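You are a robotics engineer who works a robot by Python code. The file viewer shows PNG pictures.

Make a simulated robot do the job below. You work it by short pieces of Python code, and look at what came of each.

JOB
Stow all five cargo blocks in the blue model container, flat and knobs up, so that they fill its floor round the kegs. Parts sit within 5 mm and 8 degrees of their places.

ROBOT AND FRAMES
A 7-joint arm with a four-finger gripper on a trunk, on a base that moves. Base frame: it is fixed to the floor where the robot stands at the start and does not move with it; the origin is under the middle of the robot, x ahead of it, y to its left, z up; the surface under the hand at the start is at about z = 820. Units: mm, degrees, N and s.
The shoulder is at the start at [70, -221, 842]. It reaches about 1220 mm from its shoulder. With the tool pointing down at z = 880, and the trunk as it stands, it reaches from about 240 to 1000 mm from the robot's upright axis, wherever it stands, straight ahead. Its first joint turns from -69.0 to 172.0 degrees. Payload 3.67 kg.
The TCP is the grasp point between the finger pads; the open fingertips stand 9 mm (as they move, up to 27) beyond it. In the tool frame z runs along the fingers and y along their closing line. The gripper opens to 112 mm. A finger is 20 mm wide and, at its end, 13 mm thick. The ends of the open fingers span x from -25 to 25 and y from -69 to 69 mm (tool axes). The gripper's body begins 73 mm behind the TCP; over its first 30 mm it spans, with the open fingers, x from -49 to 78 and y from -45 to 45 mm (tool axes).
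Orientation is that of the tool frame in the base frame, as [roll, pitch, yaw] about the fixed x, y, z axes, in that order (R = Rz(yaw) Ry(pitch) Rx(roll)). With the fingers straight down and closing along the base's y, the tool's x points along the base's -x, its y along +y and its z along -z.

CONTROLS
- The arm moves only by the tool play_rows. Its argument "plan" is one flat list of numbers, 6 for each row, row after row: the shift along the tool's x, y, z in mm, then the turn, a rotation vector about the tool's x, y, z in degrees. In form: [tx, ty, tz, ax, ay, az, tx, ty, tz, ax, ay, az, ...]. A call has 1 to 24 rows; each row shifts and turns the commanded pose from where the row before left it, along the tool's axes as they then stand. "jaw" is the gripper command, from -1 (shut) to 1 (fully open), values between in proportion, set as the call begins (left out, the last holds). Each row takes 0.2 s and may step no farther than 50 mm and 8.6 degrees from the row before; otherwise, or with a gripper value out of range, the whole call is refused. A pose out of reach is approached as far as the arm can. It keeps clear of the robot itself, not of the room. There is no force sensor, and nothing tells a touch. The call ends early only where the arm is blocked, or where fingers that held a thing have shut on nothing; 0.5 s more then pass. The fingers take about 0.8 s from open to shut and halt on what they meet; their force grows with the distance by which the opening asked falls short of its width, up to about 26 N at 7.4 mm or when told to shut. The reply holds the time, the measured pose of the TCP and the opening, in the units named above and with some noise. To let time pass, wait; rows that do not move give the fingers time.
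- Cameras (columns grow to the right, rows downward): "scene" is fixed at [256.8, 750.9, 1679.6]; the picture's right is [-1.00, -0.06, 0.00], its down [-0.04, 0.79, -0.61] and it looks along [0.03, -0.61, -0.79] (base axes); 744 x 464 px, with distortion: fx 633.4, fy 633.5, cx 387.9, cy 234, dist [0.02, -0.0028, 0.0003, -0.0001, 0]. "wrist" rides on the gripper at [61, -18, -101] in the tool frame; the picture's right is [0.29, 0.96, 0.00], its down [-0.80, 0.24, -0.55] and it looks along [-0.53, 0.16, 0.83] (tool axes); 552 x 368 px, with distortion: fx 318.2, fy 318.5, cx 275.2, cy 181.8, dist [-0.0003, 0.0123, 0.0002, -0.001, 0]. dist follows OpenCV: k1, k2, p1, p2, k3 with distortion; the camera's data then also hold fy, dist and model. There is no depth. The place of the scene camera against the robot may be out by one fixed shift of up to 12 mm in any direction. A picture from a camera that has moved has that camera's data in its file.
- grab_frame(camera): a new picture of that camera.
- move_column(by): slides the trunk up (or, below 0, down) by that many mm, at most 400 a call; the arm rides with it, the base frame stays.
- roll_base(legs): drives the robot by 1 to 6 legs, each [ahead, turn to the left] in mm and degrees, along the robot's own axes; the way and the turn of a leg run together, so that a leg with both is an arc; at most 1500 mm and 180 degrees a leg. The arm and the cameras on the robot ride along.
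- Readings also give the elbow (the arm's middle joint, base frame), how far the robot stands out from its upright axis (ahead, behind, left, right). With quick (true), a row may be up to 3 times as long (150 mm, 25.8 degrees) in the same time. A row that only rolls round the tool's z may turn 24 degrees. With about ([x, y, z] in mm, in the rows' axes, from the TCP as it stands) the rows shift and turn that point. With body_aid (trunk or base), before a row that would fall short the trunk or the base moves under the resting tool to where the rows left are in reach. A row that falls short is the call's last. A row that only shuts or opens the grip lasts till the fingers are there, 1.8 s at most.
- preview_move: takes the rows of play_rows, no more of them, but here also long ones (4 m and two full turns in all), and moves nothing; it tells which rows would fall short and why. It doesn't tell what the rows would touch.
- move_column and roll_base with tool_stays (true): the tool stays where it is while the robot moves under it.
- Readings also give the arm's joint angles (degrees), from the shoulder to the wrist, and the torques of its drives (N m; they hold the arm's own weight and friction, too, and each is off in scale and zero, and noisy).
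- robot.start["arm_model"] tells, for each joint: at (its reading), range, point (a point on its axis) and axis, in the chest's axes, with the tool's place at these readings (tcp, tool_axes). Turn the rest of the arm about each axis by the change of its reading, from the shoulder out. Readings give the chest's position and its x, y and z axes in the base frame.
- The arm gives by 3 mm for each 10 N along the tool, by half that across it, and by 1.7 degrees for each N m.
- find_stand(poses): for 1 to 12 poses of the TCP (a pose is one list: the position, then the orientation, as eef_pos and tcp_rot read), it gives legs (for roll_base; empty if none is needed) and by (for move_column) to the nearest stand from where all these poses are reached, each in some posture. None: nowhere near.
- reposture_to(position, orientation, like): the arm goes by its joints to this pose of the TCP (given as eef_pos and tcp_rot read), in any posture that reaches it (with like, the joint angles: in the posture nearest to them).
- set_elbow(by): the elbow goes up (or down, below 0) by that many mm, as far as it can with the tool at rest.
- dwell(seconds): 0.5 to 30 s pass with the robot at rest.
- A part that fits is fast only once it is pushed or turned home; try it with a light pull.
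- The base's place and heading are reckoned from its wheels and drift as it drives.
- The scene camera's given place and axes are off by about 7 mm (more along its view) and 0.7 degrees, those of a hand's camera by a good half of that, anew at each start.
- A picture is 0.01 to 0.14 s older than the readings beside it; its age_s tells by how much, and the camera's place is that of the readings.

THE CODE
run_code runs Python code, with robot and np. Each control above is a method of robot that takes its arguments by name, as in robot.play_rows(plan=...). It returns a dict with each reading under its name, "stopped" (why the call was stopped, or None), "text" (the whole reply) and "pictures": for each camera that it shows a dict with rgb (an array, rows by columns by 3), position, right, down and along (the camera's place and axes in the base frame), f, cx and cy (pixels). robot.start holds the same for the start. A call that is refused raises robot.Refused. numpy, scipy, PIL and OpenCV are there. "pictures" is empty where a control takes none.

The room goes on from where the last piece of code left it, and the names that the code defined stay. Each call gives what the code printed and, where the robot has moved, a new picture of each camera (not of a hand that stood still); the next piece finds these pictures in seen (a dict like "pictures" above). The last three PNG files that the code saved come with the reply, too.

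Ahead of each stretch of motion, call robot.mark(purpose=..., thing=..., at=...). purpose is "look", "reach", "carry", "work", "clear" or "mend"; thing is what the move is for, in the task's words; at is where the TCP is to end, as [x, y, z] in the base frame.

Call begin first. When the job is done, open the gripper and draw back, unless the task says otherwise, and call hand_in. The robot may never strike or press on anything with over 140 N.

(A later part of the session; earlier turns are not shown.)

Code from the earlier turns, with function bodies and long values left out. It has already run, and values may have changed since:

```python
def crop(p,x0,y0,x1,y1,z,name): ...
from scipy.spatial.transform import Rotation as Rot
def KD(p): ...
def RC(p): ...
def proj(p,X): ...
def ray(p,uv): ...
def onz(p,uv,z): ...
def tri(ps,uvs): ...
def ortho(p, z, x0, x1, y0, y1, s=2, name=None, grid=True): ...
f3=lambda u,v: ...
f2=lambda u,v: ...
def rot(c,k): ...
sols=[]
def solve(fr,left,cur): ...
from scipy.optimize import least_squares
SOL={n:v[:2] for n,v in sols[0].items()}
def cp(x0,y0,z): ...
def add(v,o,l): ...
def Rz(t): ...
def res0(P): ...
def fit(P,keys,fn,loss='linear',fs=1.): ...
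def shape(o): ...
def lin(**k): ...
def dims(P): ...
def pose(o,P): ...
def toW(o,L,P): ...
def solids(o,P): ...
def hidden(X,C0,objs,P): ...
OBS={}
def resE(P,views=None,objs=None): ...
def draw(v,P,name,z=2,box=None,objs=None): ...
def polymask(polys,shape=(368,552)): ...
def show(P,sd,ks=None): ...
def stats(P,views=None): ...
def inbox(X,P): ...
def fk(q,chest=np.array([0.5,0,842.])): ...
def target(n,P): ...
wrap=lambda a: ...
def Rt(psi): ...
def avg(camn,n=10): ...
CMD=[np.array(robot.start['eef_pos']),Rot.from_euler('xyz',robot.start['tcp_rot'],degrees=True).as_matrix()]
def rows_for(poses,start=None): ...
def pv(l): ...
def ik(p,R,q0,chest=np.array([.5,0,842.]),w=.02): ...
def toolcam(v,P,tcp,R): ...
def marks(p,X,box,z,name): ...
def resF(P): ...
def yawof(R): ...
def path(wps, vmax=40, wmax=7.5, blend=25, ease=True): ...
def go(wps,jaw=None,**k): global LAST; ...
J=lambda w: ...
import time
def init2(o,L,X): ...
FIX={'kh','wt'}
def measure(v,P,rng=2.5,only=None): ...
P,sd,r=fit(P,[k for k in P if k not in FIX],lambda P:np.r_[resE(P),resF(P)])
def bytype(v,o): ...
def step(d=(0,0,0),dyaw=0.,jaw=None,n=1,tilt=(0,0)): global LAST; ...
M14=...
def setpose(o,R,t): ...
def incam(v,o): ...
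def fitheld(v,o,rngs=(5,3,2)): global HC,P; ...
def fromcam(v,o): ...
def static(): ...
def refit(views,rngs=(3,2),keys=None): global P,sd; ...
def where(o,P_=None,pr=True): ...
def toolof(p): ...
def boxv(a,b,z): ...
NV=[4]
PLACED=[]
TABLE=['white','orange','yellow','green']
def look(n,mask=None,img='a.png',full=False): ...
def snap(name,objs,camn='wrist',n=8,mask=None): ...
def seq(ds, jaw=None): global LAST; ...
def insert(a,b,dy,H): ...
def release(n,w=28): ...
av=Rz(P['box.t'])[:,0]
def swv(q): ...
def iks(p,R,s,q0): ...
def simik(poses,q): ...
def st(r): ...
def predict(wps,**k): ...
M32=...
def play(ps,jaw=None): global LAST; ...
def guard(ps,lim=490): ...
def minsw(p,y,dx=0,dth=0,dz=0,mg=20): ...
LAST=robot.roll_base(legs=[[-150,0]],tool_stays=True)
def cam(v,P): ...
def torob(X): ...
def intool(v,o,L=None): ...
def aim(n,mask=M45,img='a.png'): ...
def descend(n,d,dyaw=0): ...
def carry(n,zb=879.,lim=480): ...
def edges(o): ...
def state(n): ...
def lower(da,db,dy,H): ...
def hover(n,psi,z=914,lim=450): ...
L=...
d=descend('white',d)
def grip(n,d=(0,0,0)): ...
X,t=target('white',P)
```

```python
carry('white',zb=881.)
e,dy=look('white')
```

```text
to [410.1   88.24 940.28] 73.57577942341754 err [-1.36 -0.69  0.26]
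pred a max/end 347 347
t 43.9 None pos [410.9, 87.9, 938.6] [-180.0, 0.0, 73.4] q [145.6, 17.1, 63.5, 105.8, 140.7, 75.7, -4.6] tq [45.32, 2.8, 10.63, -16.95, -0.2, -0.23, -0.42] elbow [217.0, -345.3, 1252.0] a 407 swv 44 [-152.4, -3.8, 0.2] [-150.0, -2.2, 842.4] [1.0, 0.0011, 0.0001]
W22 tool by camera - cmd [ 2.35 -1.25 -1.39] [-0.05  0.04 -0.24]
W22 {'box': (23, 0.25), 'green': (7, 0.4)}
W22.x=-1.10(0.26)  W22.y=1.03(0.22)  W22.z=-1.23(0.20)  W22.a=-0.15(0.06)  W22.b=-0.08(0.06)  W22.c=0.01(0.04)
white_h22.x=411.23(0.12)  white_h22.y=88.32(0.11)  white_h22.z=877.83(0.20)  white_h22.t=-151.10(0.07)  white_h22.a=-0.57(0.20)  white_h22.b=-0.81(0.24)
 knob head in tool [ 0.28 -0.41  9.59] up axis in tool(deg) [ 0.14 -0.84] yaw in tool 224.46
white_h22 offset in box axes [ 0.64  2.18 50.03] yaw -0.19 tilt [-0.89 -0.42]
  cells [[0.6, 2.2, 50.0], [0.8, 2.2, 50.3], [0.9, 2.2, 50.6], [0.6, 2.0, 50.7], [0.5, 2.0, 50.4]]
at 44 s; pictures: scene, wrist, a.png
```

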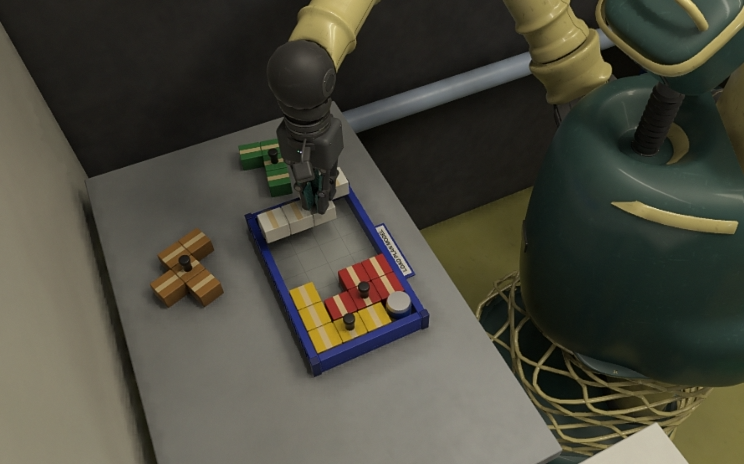

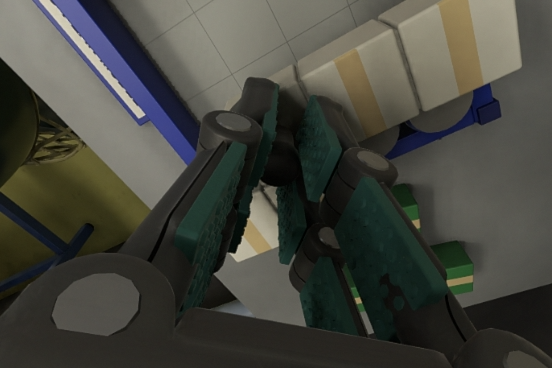

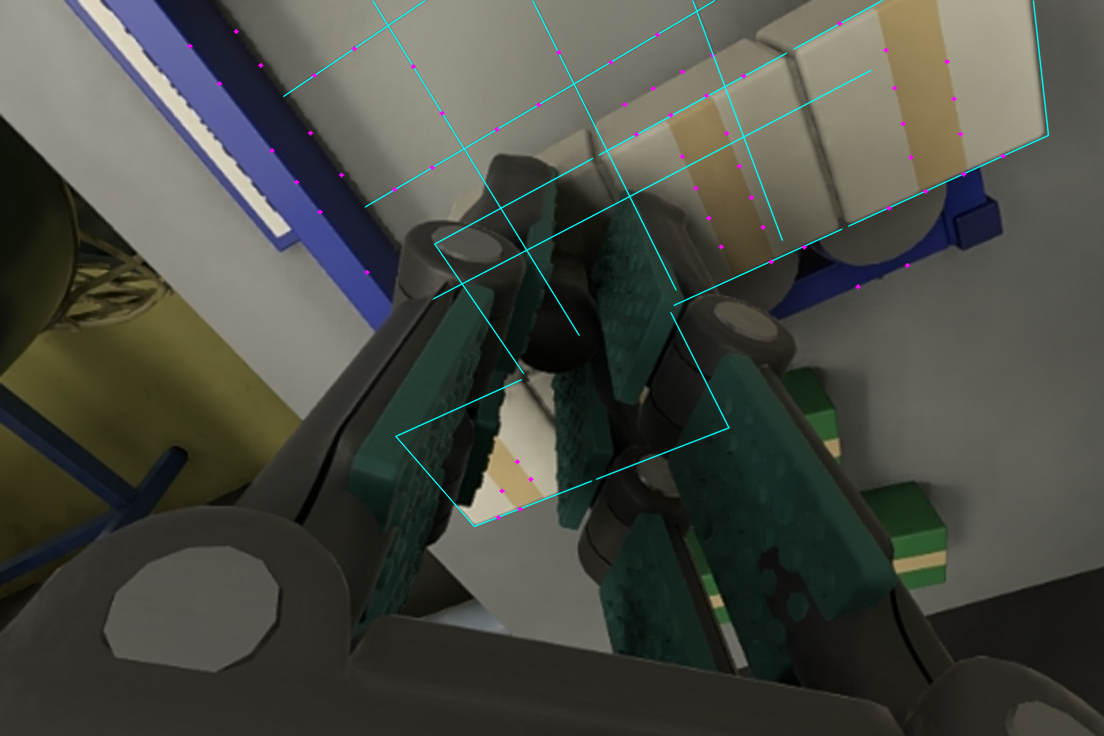

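```python
t0=time.time();refit(['W22'],(2,));show(P,sd,[k for k in sd if k[0]!='W' or k[:3]=='W22']);print(time.time()-t0)
fromcam('W22','white_h22');fitheld('W22','white_h22',(2,1.5));where('white_h22');where('red_in');where('yellow_in')
eb,dy,tl=state('white')
ta,tb=.55,.2
rv=boxv(-tb,ta,0);sh=np.array([.3-(eb[0]-.15)+np.radians(ta)*61,0-(eb[1]-.1)+np.radians(tb)*61]);print(sh)
R1=Rot.from_rotvec(rv+[0,0,-dy],degrees=True).as_matrix()@CMD[1]
play([(CMD[0]+boxv(sh[0],sh[1],-z),R1) for z in(2,9,eb[2]-32.5)])
e,dy=look('white')
```

```text
W22 {'box': (19, 0.14), 'green': (6, 0.25), 'white_h22': (35, 0.24)}
z0=820.02(0.59)  c=40.05(0.03)  g=1.32(0.04)  h=28.95(0.11)  fl=7.61(0.14)  tw=9.35(0.01)  wh=34.77(0.16)  wt=11.43(0.13)  cl=0.48(0.05)  sx=1.54(1.03)  sy=-4.03(0.86)  sz=6.59(0.76)  sa=0.20(0.04)  sb=-0.50(0.06)  sc=0.35(0.04)  wx=-0.43(0.17)  wy=-0.65(0.23)  wz=2.59(0.50)  wa=0.12(0.03)  wb=-0.19(0.03)  wc=-0.06(0.05)  white.x=499.84(0.30)  white.y=338.98(0.26)  white.t=-81.40(0.08)  red.x=217.64(0.30)  red.y=407.40(0.23)  red.t=-68.61(0.12)  orange.x=615.11(0.34)  orange.y=185.88(0.33)  orange.t=-40.92(0.07)  yellow.x=712.67(0.44)  yellow.y=24.54(0.43)  yellow.t=-71.84(0.08)  green.x=516.55(0.47)  green.y=-55.45(0.41)  green.t=-71.66(0.20)  box.x=249.56(0.25)  box.y=251.18(0.21)  box.t=-60.94(0.05)  fd=0.34(0.29)  red_2.x=197.11(0.28)  red_2.y=333.80(0.28)  red_2.t=-69.37(0.09)  tl=38.02(0.06)  red_in.x=330.40(0.24)  red_in.y=226.69(0.24)  red_in.t=29.44(0.10)  bx=-0.85(0.32)  by=0.74(0.30)  bz=0.37(0.27)  bt=0.06(0.05)  yellow_in.x=346.98(0.52)  yellow_in.y=282.95(0.85)  yellow_in.t=28.81(0.12)  W22.x=-0.94(0.36)  W22.y=0.81(0.37)  W22.z=-1.06(0.28)  W22.a=-0.06(0.07)  W22.b=-0.09(0.07)  W22.c=-0.05(0.06)
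20.80934453010559
white_h22.x=411.20(0.12)  white_h22.y=88.25(0.11)  white_h22.z=877.64(0.20)  white_h22.t=-151.13(0.07)  white_h22.a=-0.47(0.20)  white_h22.b=-0.82(0.24)
 knob head in tool [ 0.18 -0.43  9.69] up axis in tool(deg) [ 0.12 -0.84] yaw in tool 224.47
white_h22 offset in box axes [ 0.67  2.07 50.01] yaw -0.19 tilt [-0.81 -0.48]
  cells [[0.7, 2.1, 50.0], [0.8, 2.1, 50.4], [0.9, 2.1, 50.7], [0.7, 1.9, 50.6], [0.5, 1.9, 50.2]]
red_in offset in box axes [ 0.6  -1.31  0.  ] yaw 0.38 tilt [0. 0.]
  cells [[0.6, -1.3, 0.0], [0.3, -1.3, 0.0], [0.9, -1.3, 0.0], [0.6, -1.0, 0.0], [0.9, -1.0, 0.0]]
yellow_in offset in box axes [-0.47  0.47  0.  ] yaw -0.25 tilt [0. 0.]
  cells [[-0.5, 0.5, 0.0], [-0.6, 0.5, 0.0], [-0.3, 0.5, 0.0], [-0.3, 0.3, 0.0], [-0.3, 0.1, 0.0]]
[ 0.37 -1.76]
t 44.9 None pos [408.3, 86.1, 921.1] [-179.4, 0.2, 73.4] q [144.8, 17.1, 63.1, 107.0, 140.2, 74.5, -4.1] tq [46.13, 2.9, 11.03, -16.72, -0.07, -0.21, -0.35] elbow [229.0, -346.4, 1244.0] a 414 swv 44 [-152.4, -3.8, 0.2] [-149.6, -2.2, 842.3] [1.0, 0.0011, -0.0004]
W23 tool by camera - cmd [ 1.88 -0.27 -0.87] [-0.44  0.26 -0.22]
W23 {'box': (23, 0.12), 'green': (10, 0.26)}
W23.x=-0.61(0.24)  W23.y=0.18(0.20)  W23.z=-0.86(0.17)  W23.a=-0.06(0.06)  W23.b=-0.17(0.06)  W23.c=-0.11(0.03)
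white_h23.x=409.15(0.12)  white_h23.y=87.42(0.11)  white_h23.z=860.81(0.20)  white_h23.t=-150.99(0.07)  white_h23.a=-0.48(0.20)  white_h23.b=-0.26(0.24)
 knob head in tool [ 0.19 -0.44  9.71] up axis in tool(deg) [ 0.14 -0.86] yaw in tool 224.48
white_h23 offset in box axes [ 0.39 -0.12 33.19] yaw -0.05 tilt [-0.55  0.01]
  cells [[0.4, -0.1, 33.2], [0.4, -0.1, 33.2], [0.5, -0.1, 33.2], [0.4, -0.2, 33.6], [0.4, -0.2, 33.6]]
at 45 s; pictures: scene, wrist, a.png
```

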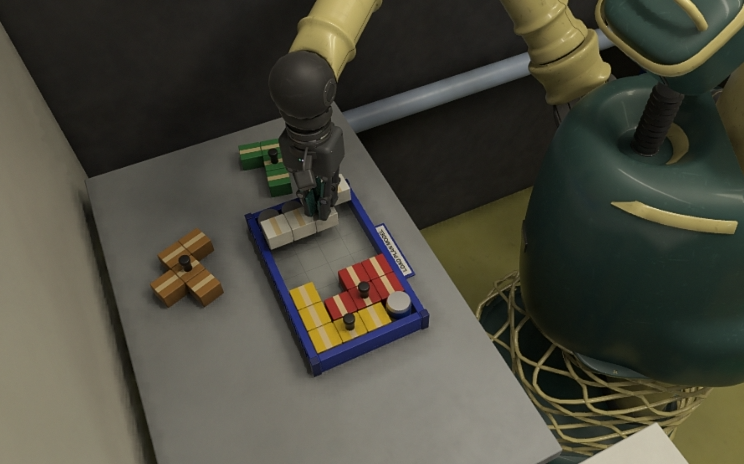

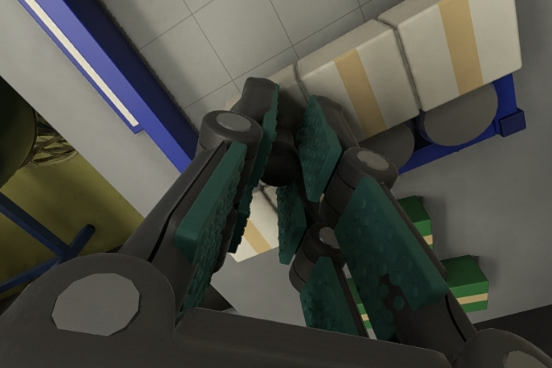

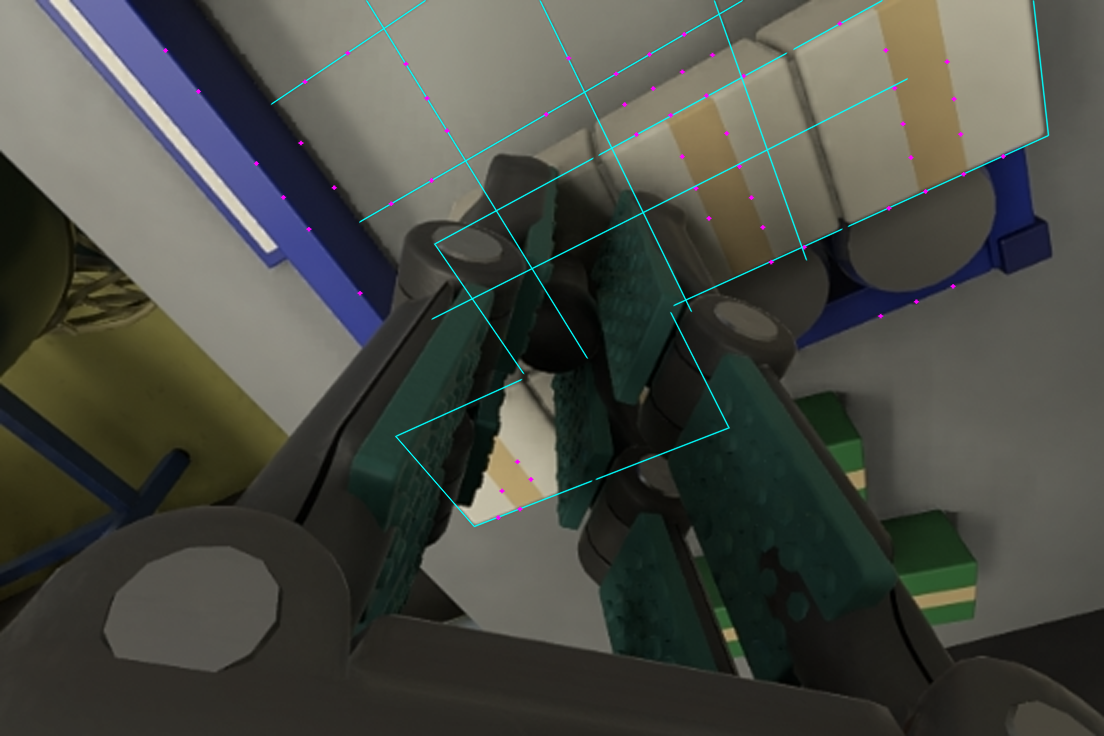

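```python
lower(-.2,.1,0,12);look('white');eb,dy,tl=state('white')
if eb[2]<23.5 and tl<1.3:
    lower(np.clip(.8-eb[0],-1.3,1.3),np.clip(.2-eb[1],-1,1),-dy,eb[2]+.3);look('white')
```

```text
t 45.8 pos [410.0, 87.1, 909.9] err [ 1.27 -0.18 -0.87] roterr [-0.31  0.16 -0.47] w 13.6 tq [46.19, 2.77, 10.86, -16.17, -0.23, -0.22, -0.39]
W24 tool by camera - cmd [1.61 0.48 0.41] [-0.34  0.18 -0.34]
W24 {'box': (25, 0.15), 'green': (10, 0.35)}
W24.x=0.39(0.22)  W24.y=-1.05(0.18)  W24.z=-1.54(0.16)  W24.a=-0.09(0.06)  W24.b=-0.06(0.06)  W24.c=-0.08(0.03)
white_h24.x=409.72(0.12)  white_h24.y=87.18(0.11)  white_h24.z=849.44(0.20)  white_h24.t=-151.07(0.07)  white_h24.a=-0.43(0.20)  white_h24.b=-0.25(0.24)
 knob head in tool [ 0.19 -0.45  9.73] up axis in tool(deg) [ 0.14 -0.88] yaw in tool 224.47
white_h24 offset in box axes [ 0.88  0.25 21.81] yaw -0.13 tilt [-0.49 -0.01]
  cells [[0.9, 0.3, 21.8], [1.0, 0.3, 21.8], [1.1, 0.3, 21.8], [0.9, 0.2, 22.2], [0.8, 0.2, 22.2]]
t 46.8 pos [409.3, 85.7, 889.3] err [ 0.66 -1.62  0.65] roterr [-0.24  0.04 -0.4 ] w 13.6 tq [46.55, 2.31, 10.66, -16.46, -0.34, 0.08, -0.49]
W25 tool by camera - cmd [ 2.11 -2.09  0.38] [-0.29 -0.06 -0.28]
W25 {'box': (26, 0.19), 'green': (3, 0.52)}
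W25.x=-0.67(0.22)  W25.y=1.26(0.22)  W25.z=-0.37(0.11)  W25.a=-0.05(0.07)  W25.b=-0.12(0.07)  W25.c=-0.04(0.06)
white_h25.x=409.50(0.12)  white_h25.y=87.08(0.11)  white_h25.z=828.42(0.20)  white_h25.t=-150.88(0.07)  white_h25.a=-0.39(0.20)  white_h25.b=-0.53(0.24)
 knob head in tool [ 0.19 -0.44  9.72] up axis in tool(deg) [ 0.18 -0.88] yaw in tool 224.5
white_h25 offset in box axes [0.87 0.02 0.79] yaw 0.06 tilt [-0.6  -0.28]
  cells [[0.9, 0.0, 0.8], [0.8, 0.0, 1.0], [0.8, 0.0, 1.2], [0.9, 0.1, 1.2], [0.9, 0.1, 1.0]]
at 47 s; pictures: scene, wrist, a.png
```

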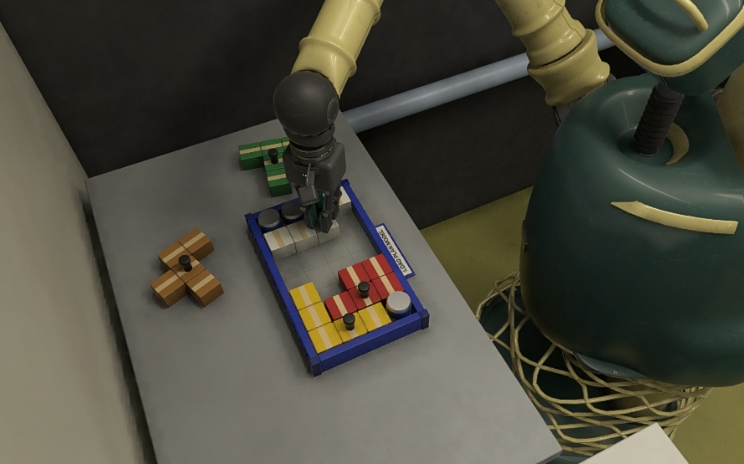

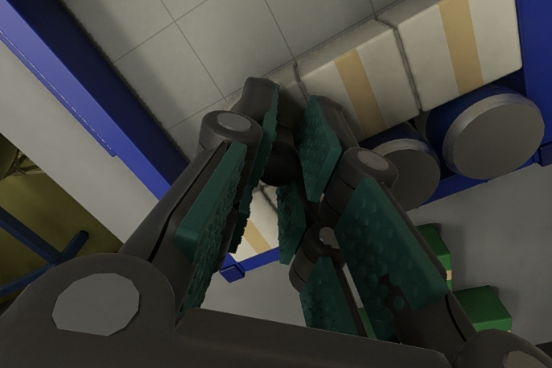

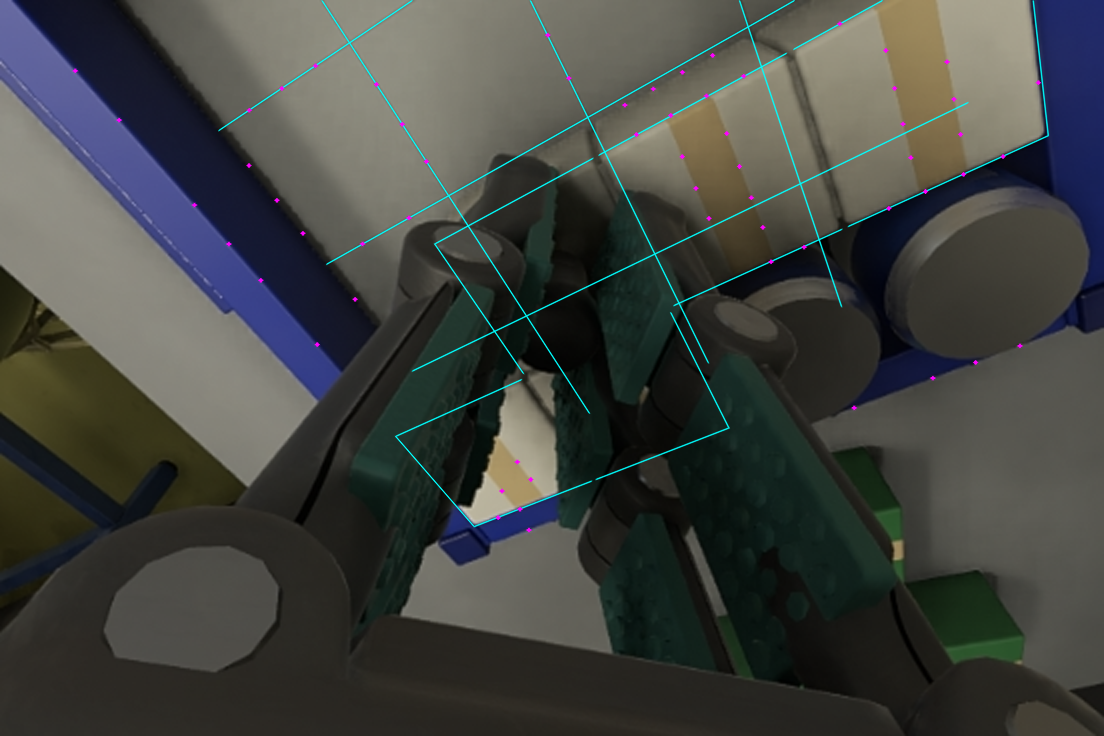

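```python
for s in(45,50,55,60):
    qq,c=iks(np.array([516,-55,945.]),Rt(18),s,np.array(LAST['joint angles']));print(s,qq.round(0),round(fk(qq)[2][3]@av))
step((0,0,-.8))
release('white',32)
hover('green',18)
time.sleep(1);d=aim('green',M32)
```

```text
45 [148.  24.  50. 100. 140.  78.  33.] 452
50 [145.  26.  54. 100. 136.  80.  36.] 475
55 [141.  28.  59. 100. 133.  83.  38.] 496
60 [138.  30.  64. 100. 130.  86.  41.] 515
t 47.2 pos [409.3, 85.7, 888.8] err [ 0.66 -1.62  0.95] roterr [-0.3  -0.15 -0.2 ] w 13.6 q [143.5, 17.0, 62.0, 109.3, 138.2, 71.1, -3.0] tq [46.4, 2.45, 10.31, -15.97, -0.37, -0.02, -0.49]
t 47.8 pos [409.2, 86.0, 888.8] err [ 0.56 -1.32  0.95] roterr [-0.27 -0.06 -0.2 ] w 31.7 q [143.4, 17.0, 61.9, 109.3, 138.2, 71.1, -3.0] tq [46.53, 2.3, 10.86, -15.22, -0.2, -0.21, -0.4]
pred a max/end 428 428
t 50.3 None pos [517.8, -56.6, 914.5] [180.0, -0.1, 17.8] q [148.1, 23.0, 46.7, 102.1, 140.3, 73.5, 32.5] tq [48.52, -3.85, 10.51, -16.14, -0.18, -0.17, -0.42] elbow [198.2, -402.6, 1243.8] a 448 swv 43 [-152.4, -3.8, 0.2] [-149.9, -2.3, 842.1] [1.0, 0.0011, 0.0]
W26 tool by camera - cmd [ 2.3  -0.6   0.29] [ 0.06 -0.01 -0.35]
W26 {'box': (10, 0.59), 'green': (48, 0.27), 'white_in': (15, 0.07)}
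W26.x=-0.37(0.16)  W26.y=-0.27(0.23)  W26.z=-0.23(0.10)  W26.a=-0.05(0.07)  W26.b=-0.06(0.05)  W26.c=-0.03(0.03)
knob head from tcp [ -0.82  -0.58 -43.43] tilt [ 0.01 -0.08 -0.  ]
at 50 s; pictures: scene, wrist, a.png
```

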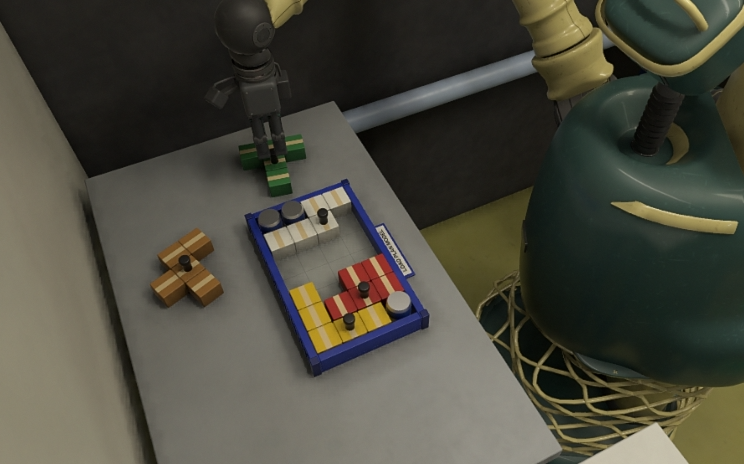

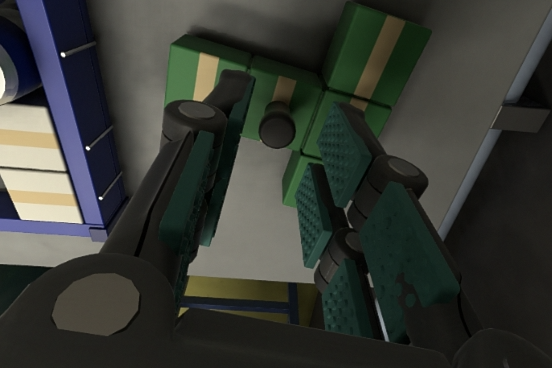

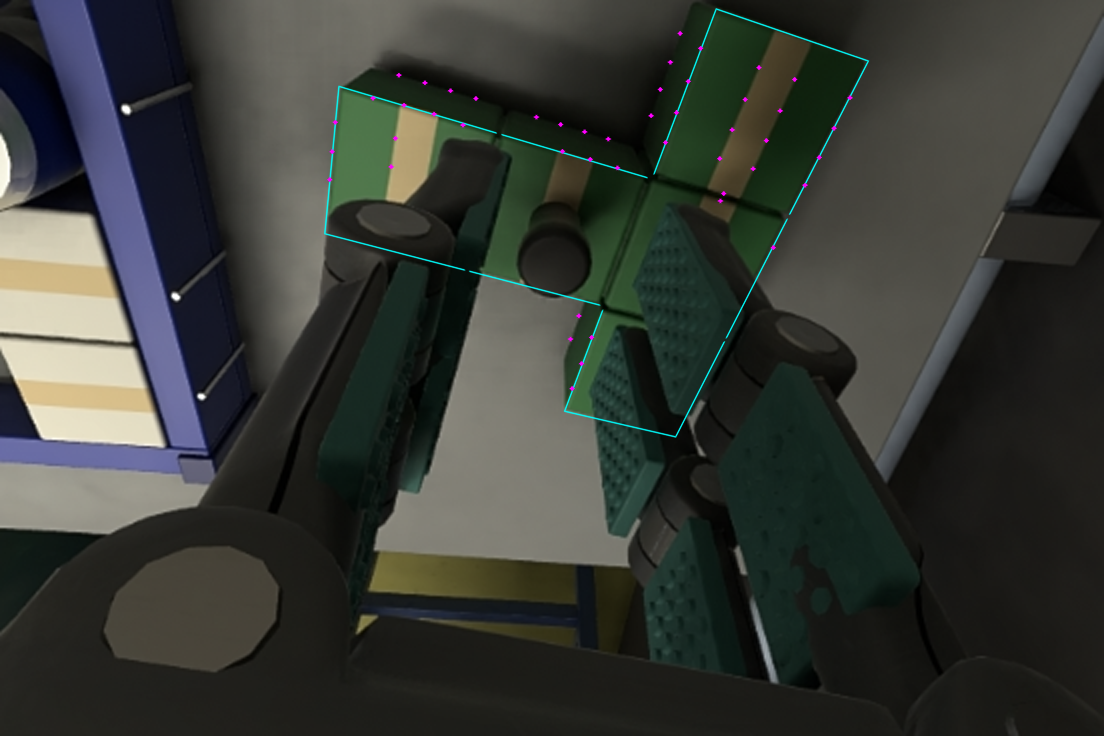

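```python
snap('S26',['box','orange']+PLACED,'scene')
t0=time.time();refit(['S26','W26'],(2,));print(time.time()-t0)
for o in PLACED: where(o)
d=intool('W26','green',[0,0,P['h']+22])[1];print(d)
d=descend('green',d+[0,0,.7])
if np.linalg.norm(d[:2])<2.6: o=grip('green',d)
st(LAST)
```

```text
S26 {'red_in': (10, 0.08), 'orange': (19, 0.12), 'yellow_in': (10, 0.08), 'box': (26, 0.16), 'white_in': (14, 0.17)}
W26 {'box': (10, 0.32), 'green': (48, 0.2), 'white_in': (15, 0.04)}
27.446303129196167
red_in offset in box axes [ 0.67 -1.31  0.  ] yaw 0.39 tilt [0. 0.]
  cells [[0.7, -1.3, 0.0], [0.4, -1.3, 0.0], [0.9, -1.3, 0.0], [0.7, -1.0, 0.0], [0.9, -1.0, 0.0]]
yellow_in offset in box axes [-0.47  0.49  0.  ] yaw -0.23 tilt [0. 0.]
  cells [[-0.5, 0.5, 0.0], [-0.6, 0.5, 0.0], [-0.3, 0.5, 0.0], [-0.3, 0.3, 0.0], [-0.3, 0.2, 0.0]]
white_in offset in box axes [ 0.11 -0.47  0.  ] yaw 0.27 tilt [0. 0.]
  cells [[0.1, -0.5, 0.0], [-0.1, -0.5, 0.0], [-0.3, -0.5, 0.0], [0.1, -0.3, 0.0], [0.3, -0.3, 0.0]]
[ -0.79  -0.47 -43.52]
t 51.3 pos [515.2, -56.1, 882.1] err [-0.01 -0.87 -0.08] roterr [ 0.03 -0.1  -0.2 ] w 31.7 tq [49.01, -3.21, 10.73, -16.25, -0.17, -0.27, -0.42]
W27 tool by camera - cmd [ 2.18 -1.86 -0.05] [-0.04 -0.04 -0.28]
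W27 {'box': (7, 0.14), 'green': (44, 0.17), 'white_in': (3, 0.03)}
W27.x=-1.37(0.18)  W27.y=0.87(0.20)  W27.z=0.15(0.10)  W27.a=0.00(0.07)  W27.b=-0.04(0.06)  W27.c=0.07(0.04)
knob head from tcp [  0.9   -0.06 -11.43] tilt [-0.04 -0.08 -0.  ]
t 51.8 pos [516.7, -55.7, 882.0] err [ 1.49 -0.47 -0.18] roterr [ 0.03 -0.1  -0.2 ] w 14.4 q [146.8, 23.0, 45.9, 104.3, 138.7, 70.6, 33.6] tq [49.46, -3.74, 10.24, -15.46, -0.26, -0.16, -0.32]
W28 tool by camera - cmd [ 1.47 -0.41  0.73] [ 0.03 -0.01 -0.2 ]
green_h28.x=515.60(0.11)  green_h28.y=-55.25(0.09)  green_h28.z=819.53(0.12)  green_h28.t=-71.39(0.09)  green_h28.a=0.14(0.22)  green_h28.b=0.07(0.25)
 knob head in tool [ 0.27  0.06 11.88] up axis in tool(deg) [0.04 0.14] yaw in tool 89.22
W28 {'green_h28': (40, 0.09)}
t 51.8 None pos [516.7, -55.7, 882.0] [180.0, -0.1, 17.8] q [146.8, 23.0, 45.9, 104.3, 138.7, 70.6, 33.6] tq [49.46, -3.74, 10.24, -15.46, -0.26, -0.16, -0.32] elbow [211.7, -402.9, 1237.8] a 455 swv 42 [-152.4, -3.8, 0.2] [-149.8, -2.3, 842.1] [1.0, 0.0012, -0.0001]
at 52 s; pictures: scene, wrist, a.png
```

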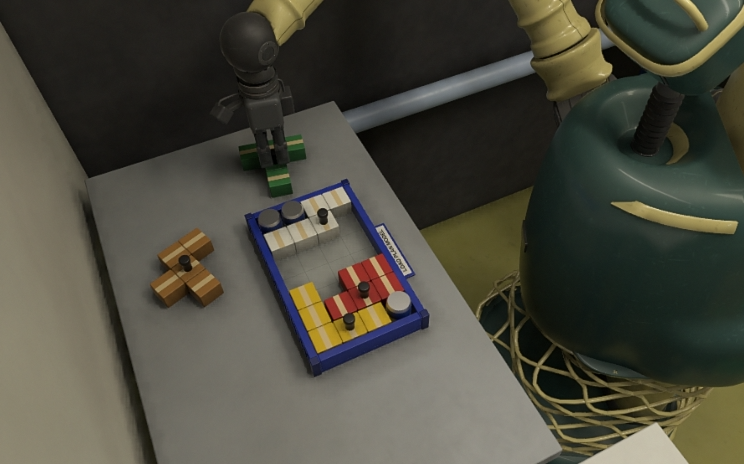

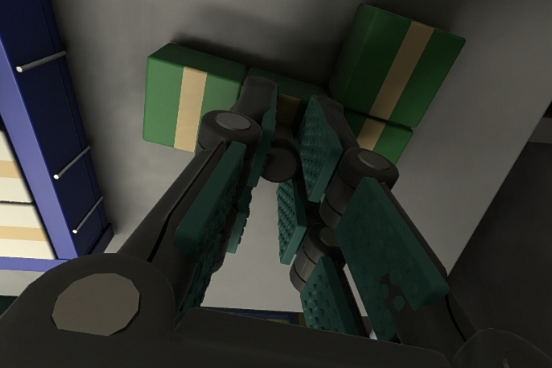

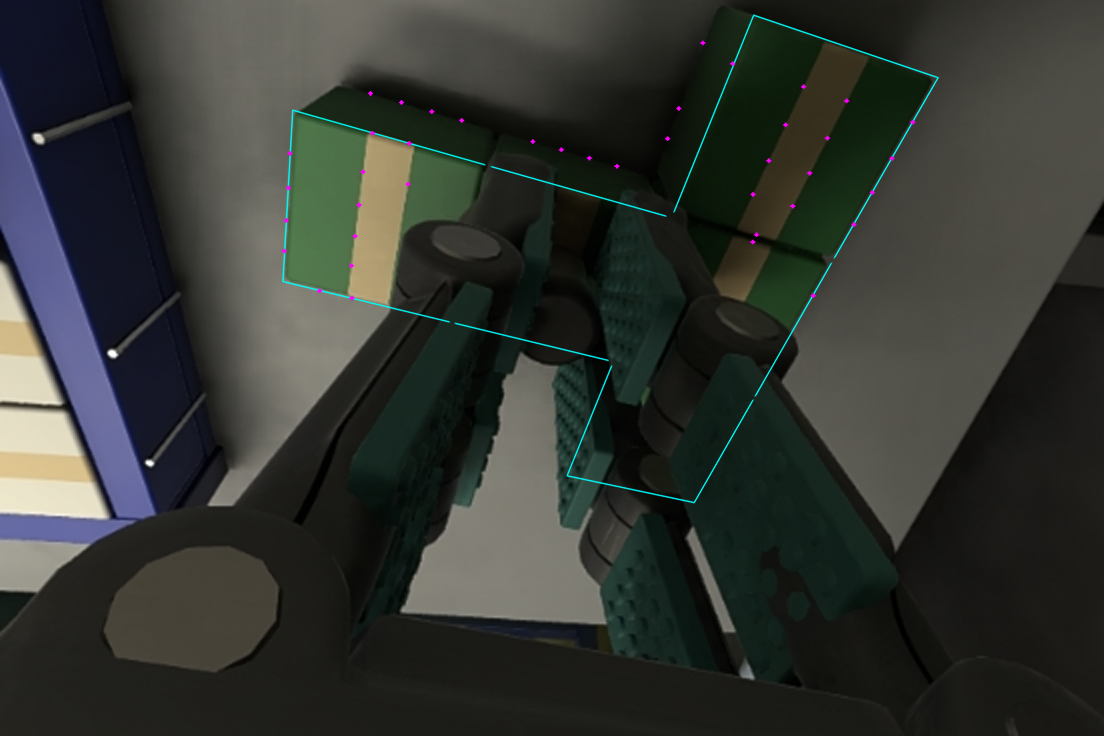

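```python
carry('green',zb=876.)
e,dy=look('green')
```

```text
to [389.22 123.1  937.57] -61.572452024649124 err [ 0.17 -0.18  0.22]
pred a max/end 450 243
t 55.3 None pos [389.8, 122.8, 938.3] [179.9, -0.2, -61.6] q [147.4, 13.2, 63.7, 105.5, 143.6, 73.6, 131.7] tq [43.71, 4.77, 10.02, -17.66, -0.25, -0.05, -0.42] elbow [208.6, -308.1, 1266.7] a 371 swv 40 [-152.4, -3.8, 0.2] [-150.4, -2.9, 841.8] [1.0, 0.0011, -0.0001]
W29 tool by camera - cmd [1.15 0.99 0.14] [ 0.04 -0.07 -0.08]
W29 {'box': (8, 0.51), 'yellow_in': (18, 0.23), 'white_in': (17, 0.1)}
W29.x=-0.81(0.26)  W29.y=0.04(0.22)  W29.z=-0.10(0.24)  W29.a=-0.03(0.07)  W29.b=-0.14(0.08)  W29.c=0.11(0.03)
green_h29.x=389.34(0.10)  green_h29.y=124.59(0.10)  green_h29.z=874.64(0.12)  green_h29.t=-150.82(0.09)  green_h29.a=0.12(0.23)  green_h29.b=-0.15(0.23)
 knob head in tool [ 0.27 -0.06 11.98] up axis in tool(deg) [ 0.12 -0.  ] yaw in tool 89.31
green_h29 offset in box axes [-1.67  0.71 47.06] yaw 0.14 tilt [ 0.03 -0.19]
  cells [[-1.7, 0.7, 47.1], [-1.8, 0.7, 47.2], [-1.6, 0.7, 46.9], [-1.6, 0.8, 46.9], [-1.6, 0.6, 46.9]]
at 55 s; pictures: scene, wrist, a.png
```

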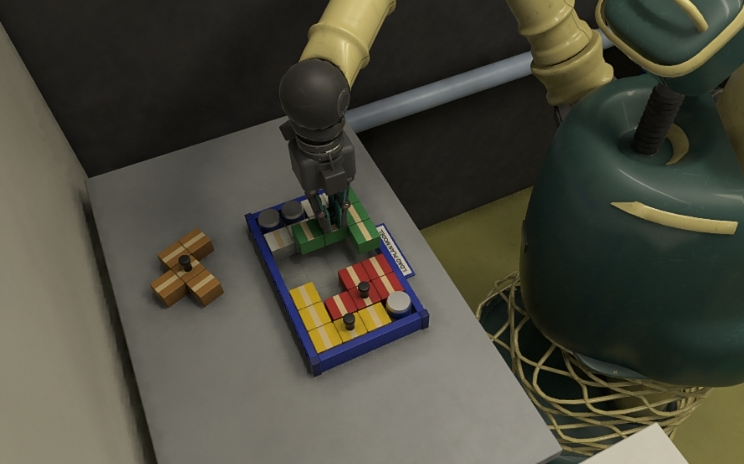

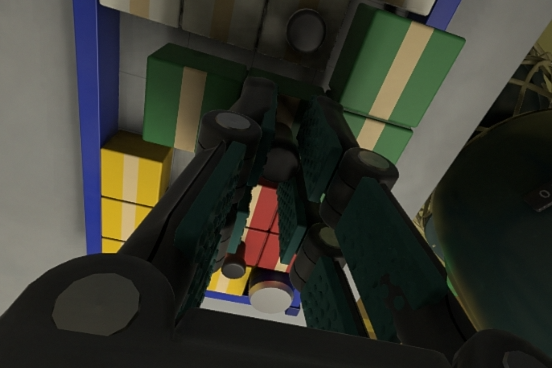

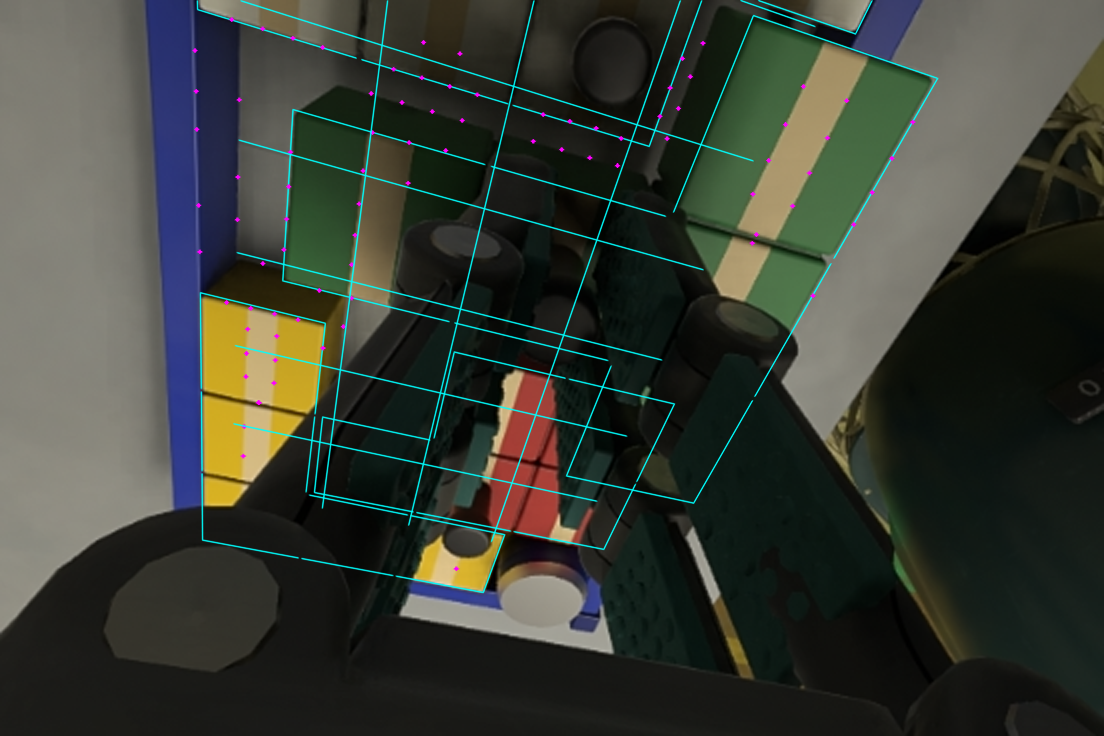

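```python
refit(['W29'],(2,));show(P,sd,['c','g','h','fl','cl','bx','by','bz','bt']+['W29.'+k for k in 'xyzabc'])
for o in PLACED: where(o)
fromcam('W29','green_h29');fitheld('W29','green_h29',(2,1.5));where('green_h29')
from scipy.optimize import linprog
def best(n):
    # offset (a,b,yaw) that makes the least clearance to walls and placed blocks largest
    own={}
    for o in PLACED:
        m=o.split('_')[0];e,dy=where(o,pr=False);e=Rz(P['box.t']).T@e
        for c in sols[0][m][2]: own[c]=(e[:2],np.radians(dy),np.array(SOL[m][0]))
    A_,b_=[],[];k0=np.array(SOL[n][0]);cs=sols[0][n][2]
    for c in cs:
        for dn in((1,0),(-1,0),(0,1),(0,-1)):
            nb=(c[0]+dn[0],c[1]+dn[1]);dn=np.array(dn)
            for s in(-.47,.47):
                p=np.array(c)+dn*.5+s*np.array([-dn[1],dn[0]]);perp=lambda r:np.array([-r[1],r[0]])*40
                if nb in own: e,t,k=own[nb];gap=P['g']+(e+t*perp(p-k))@dn
                elif not(0<=nb[0]<7 and 0<=nb[1]<4): gap=P['g']/2+P['cl']
                else: continue
                A_.append([dn[0],dn[1],np.radians(perp(p-k0)@dn),1]);b_.append(gap)
    A_=np.array(A_);b_=np.array(b_)
    r=least_squares(lambda x:np.exp(-1.5*(b_-A_[:,:3]@x)),[0,0,0]).x;print('best',r,'least clearance',(b_-A_[:,:3]@r).min());return r,A_[:,:3],b_
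BG,Ag,bg=best('green');eb,dy,tl=state('green')
sh=BG[:2]-eb[:2];seq([(boxv(sh[0],sh[1],-z),BG[2]-dy) for z in(5,eb[2]-33)])
look('green');eb,dy,tl=state('green');print('clear',(bg-Ag@[eb[0],eb[1],dy]).min())
```

```text
W29 {'box': (8, 0.21), 'yellow_in': (18, 0.07), 'white_in': (17, 0.1), 'green_h29': (41, 0.28)}
c=40.06(0.03)  g=1.30(0.03)  h=29.11(0.08)  fl=7.82(0.10)  cl=0.50(0.04)  bx=-0.74(0.30)  by=0.79(0.28)  bz=0.13(0.24)  bt=0.04(0.04)  W29.x=-0.43(0.36)  W29.y=-0.46(0.35)  W29.z=0.07(0.29)  W29.a=0.04(0.08)  W29.b=-0.07(0.08)  W29.c=0.09(0.05)
red_in offset in box axes [ 0.68 -1.31  0.  ] yaw 0.42 tilt [0. 0.]
  cells [[0.7, -1.3, 0.0], [0.4, -1.3, 0.0], [1.0, -1.3, 0.0], [0.7, -1.0, 0.0], [1.0, -1.0, 0.0]]
yellow_in offset in box axes [-1.14  0.5   0.  ] yaw -0.12 tilt [0. 0.]
  cells [[-1.1, 0.5, 0.0], [-1.2, 0.5, 0.0], [-1.1, 0.5, 0.0], [-1.1, 0.4, 0.0], [-1.1, 0.3, 0.0]]
white_in offset in box axes [ 0.37 -0.4   0.  ] yaw 0.21 tilt [0. 0.]
  cells [[0.4, -0.4, 0.0], [0.2, -0.4, 0.0], [0.1, -0.4, 0.0], [0.4, -0.3, 0.0], [0.5, -0.3, 0.0]]
green_h29.x=389.54(0.10)  green_h29.y=124.38(0.10)  green_h29.z=874.74(0.12)  green_h29.t=-150.81(0.09)  green_h29.a=0.20(0.23)  green_h29.b=-0.08(0.23)
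 knob head in tool [ 0.24 -0.07 12.03] up axis in tool(deg) [ 0.14 -0.  ] yaw in tool 89.29
green_h29 offset in box axes [-1.4   0.76 47.19] yaw 0.14 tilt [ 0.14 -0.16]
  cells [[-1.4, 0.8, 47.2], [-1.5, 0.8, 47.3], [-1.3, 0.8, 47.1], [-1.3, 0.9, 47.0], [-1.3, 0.7, 47.2]]
best [0.45 0.02 0.11] least clearance 0.7635210704738501
t 56.1 pos [388.7, 119.7, 924.5] err [-0.78 -1.42  1.12] roterr [-0.22 -0.01  0.11] w 14.4 tq [44.14, 4.97, 10.14, -17.35, -0.14, -0.15, -0.35]
W30 tool by camera - cmd [ 1.9  -1.38  1.56] [-0.08 -0.04  0.01]
W30 {'red_in': (2, 1.02), 'box': (9, 0.23), 'yellow_in': (20, 0.19), 'white_in': (19, 0.15)}
W30.x=-1.30(0.22)  W30.y=0.62(0.19)  W30.z=-0.00(0.20)  W30.a=0.03(0.07)  W30.b=-0.11(0.07)  W30.c=0.07(0.03)
green_h30.x=389.78(0.11)  green_h30.y=120.99(0.10)  green_h30.z=861.87(0.12)  green_h30.t=-150.78(0.09)  green_h30.a=0.10(0.23)  green_h30.b=-0.13(0.25)
 knob head in tool [ 0.22 -0.03 12.01] up axis in tool(deg) [0.14 0.05] yaw in tool 89.29
green_h30 offset in box axes [ 1.68 -0.68 34.32] yaw 0.17 tilt [ 0.02 -0.16]
  cells [[1.7, -0.7, 34.3], [1.6, -0.7, 34.4], [1.8, -0.7, 34.2], [1.8, -0.6, 34.2], [1.8, -0.8, 34.2]]
clear -0.037311630708992904
at 56 s; pictures: scene, wrist, a.png
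```

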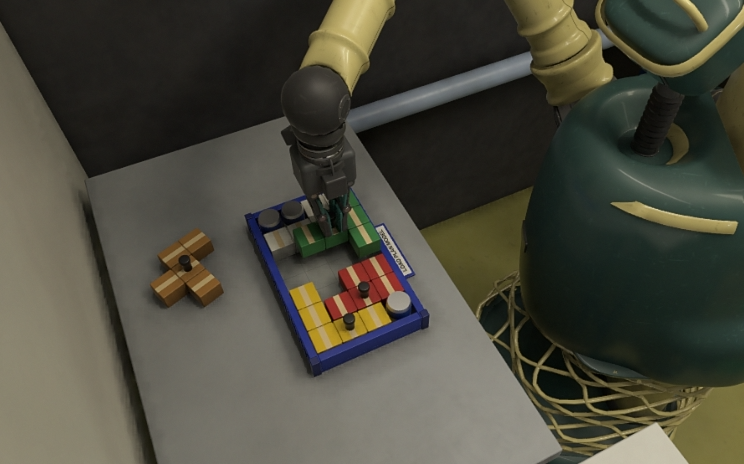

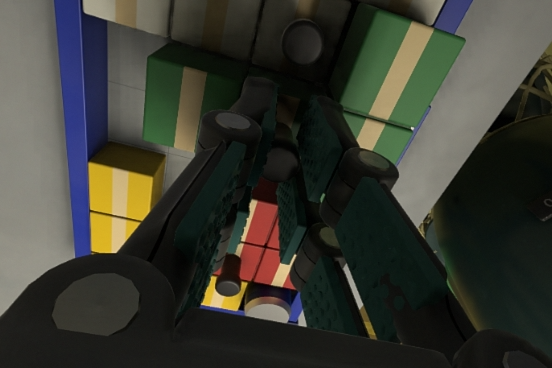

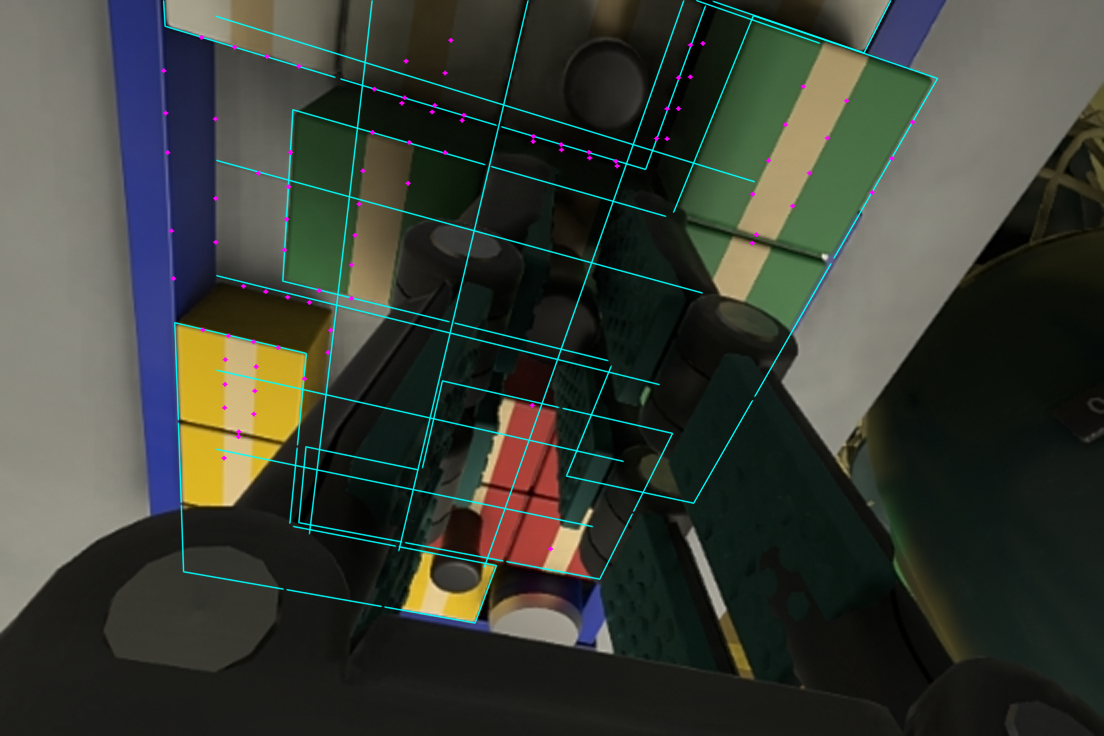

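```python
def clear(n,A_,b_):
    eb,dy,tl=state(n);c=(b_-A_@[eb[0],eb[1],dy]).min();print('clear',round(c,2));return eb,dy,tl,c
sh=(BG[:2]-eb[:2])*.8;seq([(boxv(sh[0],sh[1],-2.8),0)])
look('green');eb,dy,tl,c=clear('green',Ag,bg)
if c>.3:
    lower(0,0,0,10);look('green');eb,dy,tl,c=clear('green',Ag,bg)
```

```text
t 56.7 pos [391.9, 121.3, 920.7] err [ 2.41 -0.95  0.12] roterr [-0.22 -0.01  0.11] w 14.4 tq [44.37, 4.6, 9.96, -16.84, -0.23, -0.2, -0.33]
W31 tool by camera - cmd [ 2.69 -1.45  0.73] [ 0.   -0.03  0.11]
W31 {'red_in': (4, 0.2), 'box': (9, 0.23), 'yellow_in': (20, 0.22), 'white_in': (12, 0.11)}
W31.x=-1.55(0.21)  W31.y=0.82(0.20)  W31.z=-0.68(0.22)  W31.a=0.02(0.07)  W31.b=-0.08(0.07)  W31.c=-0.03(0.03)
green_h31.x=390.33(0.10)  green_h31.y=122.39(0.10)  green_h31.z=857.57(0.12)  green_h31.t=-150.75(0.09)  green_h31.a=0.13(0.23)  green_h31.b=-0.11(0.24)
 knob head in tool [ 0.19 -0.04 12.03] up axis in tool(deg) [0.09 0.04] yaw in tool 89.27
green_h31 offset in box axes [ 0.72  0.48 30.02] yaw 0.2 tilt [ 0.06 -0.16]
  cells [[0.7, 0.5, 30.0], [0.6, 0.5, 30.1], [0.9, 0.5, 29.9], [0.9, 0.6, 29.9], [0.9, 0.3, 29.9]]
clear 0.28
at 57 s; pictures: scene, wrist, a.png
```

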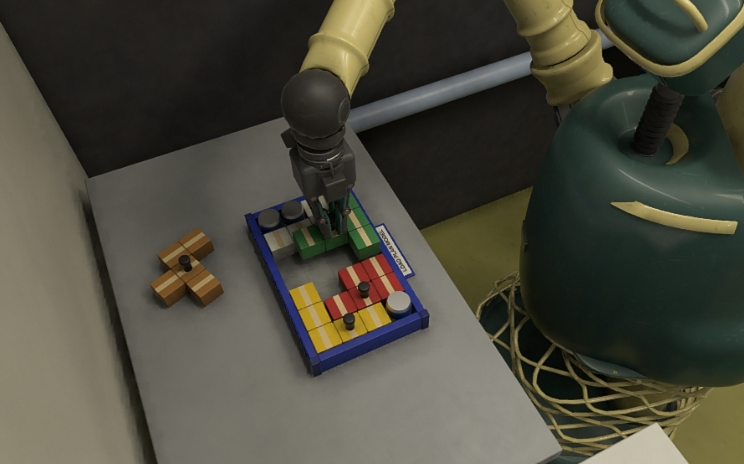

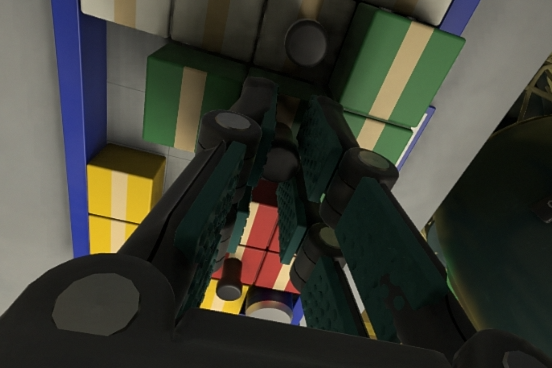

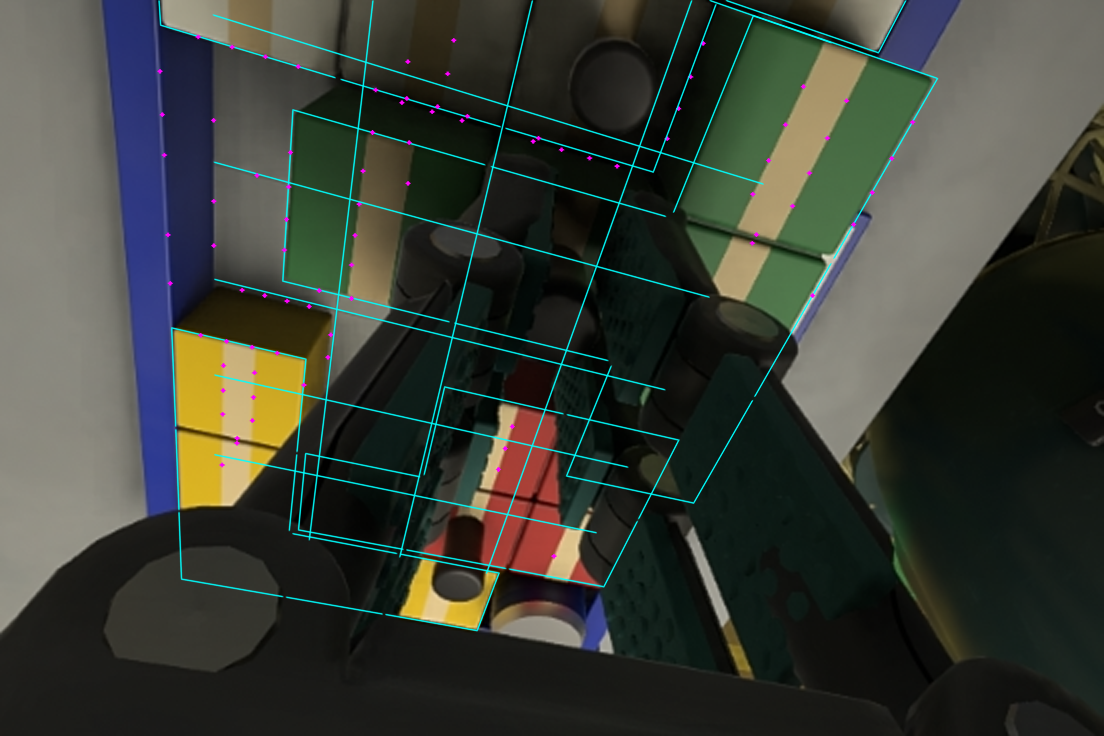

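```python
lower(0,-.3,0,8);look('green');eb,dy,tl,c=clear('green',Ag,bg)
if eb[2]<24.5 and tl<1.2:
    lower(np.clip(1.-eb[0],-1.2,1.2),np.clip(-.5-eb[1],-1.2,1.2),.1-dy,eb[2]+.8);look('green');clear('green',Ag,bg)
```

```text
t 57.5 pos [391.3, 121.5, 913.0] err [ 2.07 -0.6   0.42] roterr [-0.22 -0.01  0.11] w 14.4 tq [44.6, 5.0, 10.15, -17.06, -0.14, -0.18, -0.37]
W32 tool by camera - cmd [ 3.21 -0.7   0.91] [ 0.04 -0.11  0.07]
W32 {'red_in': (4, 0.38), 'box': (10, 0.42), 'yellow_in': (17, 0.21), 'white_in': (11, 0.09)}
W32.x=-2.13(0.20)  W32.y=0.67(0.20)  W32.z=-0.66(0.22)  W32.a=-0.03(0.07)  W32.b=-0.18(0.07)  W32.c=-0.11(0.03)
green_h32.x=390.26(0.14)  green_h32.y=122.84(0.12)  green_h32.z=849.73(0.14)  green_h32.t=-150.86(0.08)  green_h32.a=0.16(0.27)  green_h32.b=0.05(0.29)
 knob head in tool [ 0.27 -0.17 11.95] up axis in tool(deg) [ 0.28 -0.23] yaw in tool 89.26
green_h32 offset in box axes [ 0.29  0.63 22.19] yaw 0.09 tilt [ 0.16 -0.03]
  cells [[0.3, 0.6, 22.2], [0.2, 0.6, 22.2], [0.4, 0.6, 22.2], [0.4, 0.7, 22.1], [0.4, 0.6, 22.3]]
clear 0.16
t 58.7 pos [391.4, 120.1, 890.5] err [ 2.82 -0.83  0.91] roterr [-0.27  0.08  0.1 ] w 14.4 tq [44.19, 4.68, 9.52, -16.54, -0.28, -0.23, -0.35]
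W33 tool by camera - cmd [ 2.43 -0.78  1.92] [ 0.12 -0.03  0.06]
W33 {'red_in': (8, 0.12), 'box': (15, 0.48), 'yellow_in': (14, 0.12), 'white_in': (13, 0.2)}
W33.x=-1.56(0.15)  W33.y=-0.46(0.12)  W33.z=-1.67(0.11)  W33.a=0.21(0.05)  W33.b=-0.34(0.06)  W33.c=-0.12(0.02)
green_h33.x=389.65(0.15)  green_h33.y=121.15(0.12)  green_h33.z=826.93(0.14)  green_h33.t=-150.84(0.10)  green_h33.a=0.45(0.31)  green_h33.b=0.26(0.34)
 knob head in tool [ 0.36 -0.24 11.82] up axis in tool(deg) [ 0.4 -0.5] yaw in tool 89.22
green_h33 offset in box axes [ 1.47 -0.72 -0.62] yaw 0.11 tilt [0.52 0.01]
  cells [[1.5, -0.7, -0.6], [1.4, -0.7, -0.6], [1.5, -0.7, -0.6], [1.5, -0.6, -1.0], [1.5, -0.8, -0.3]]
clear 0.1
at 59 s; pictures: scene, wrist, a.png
```

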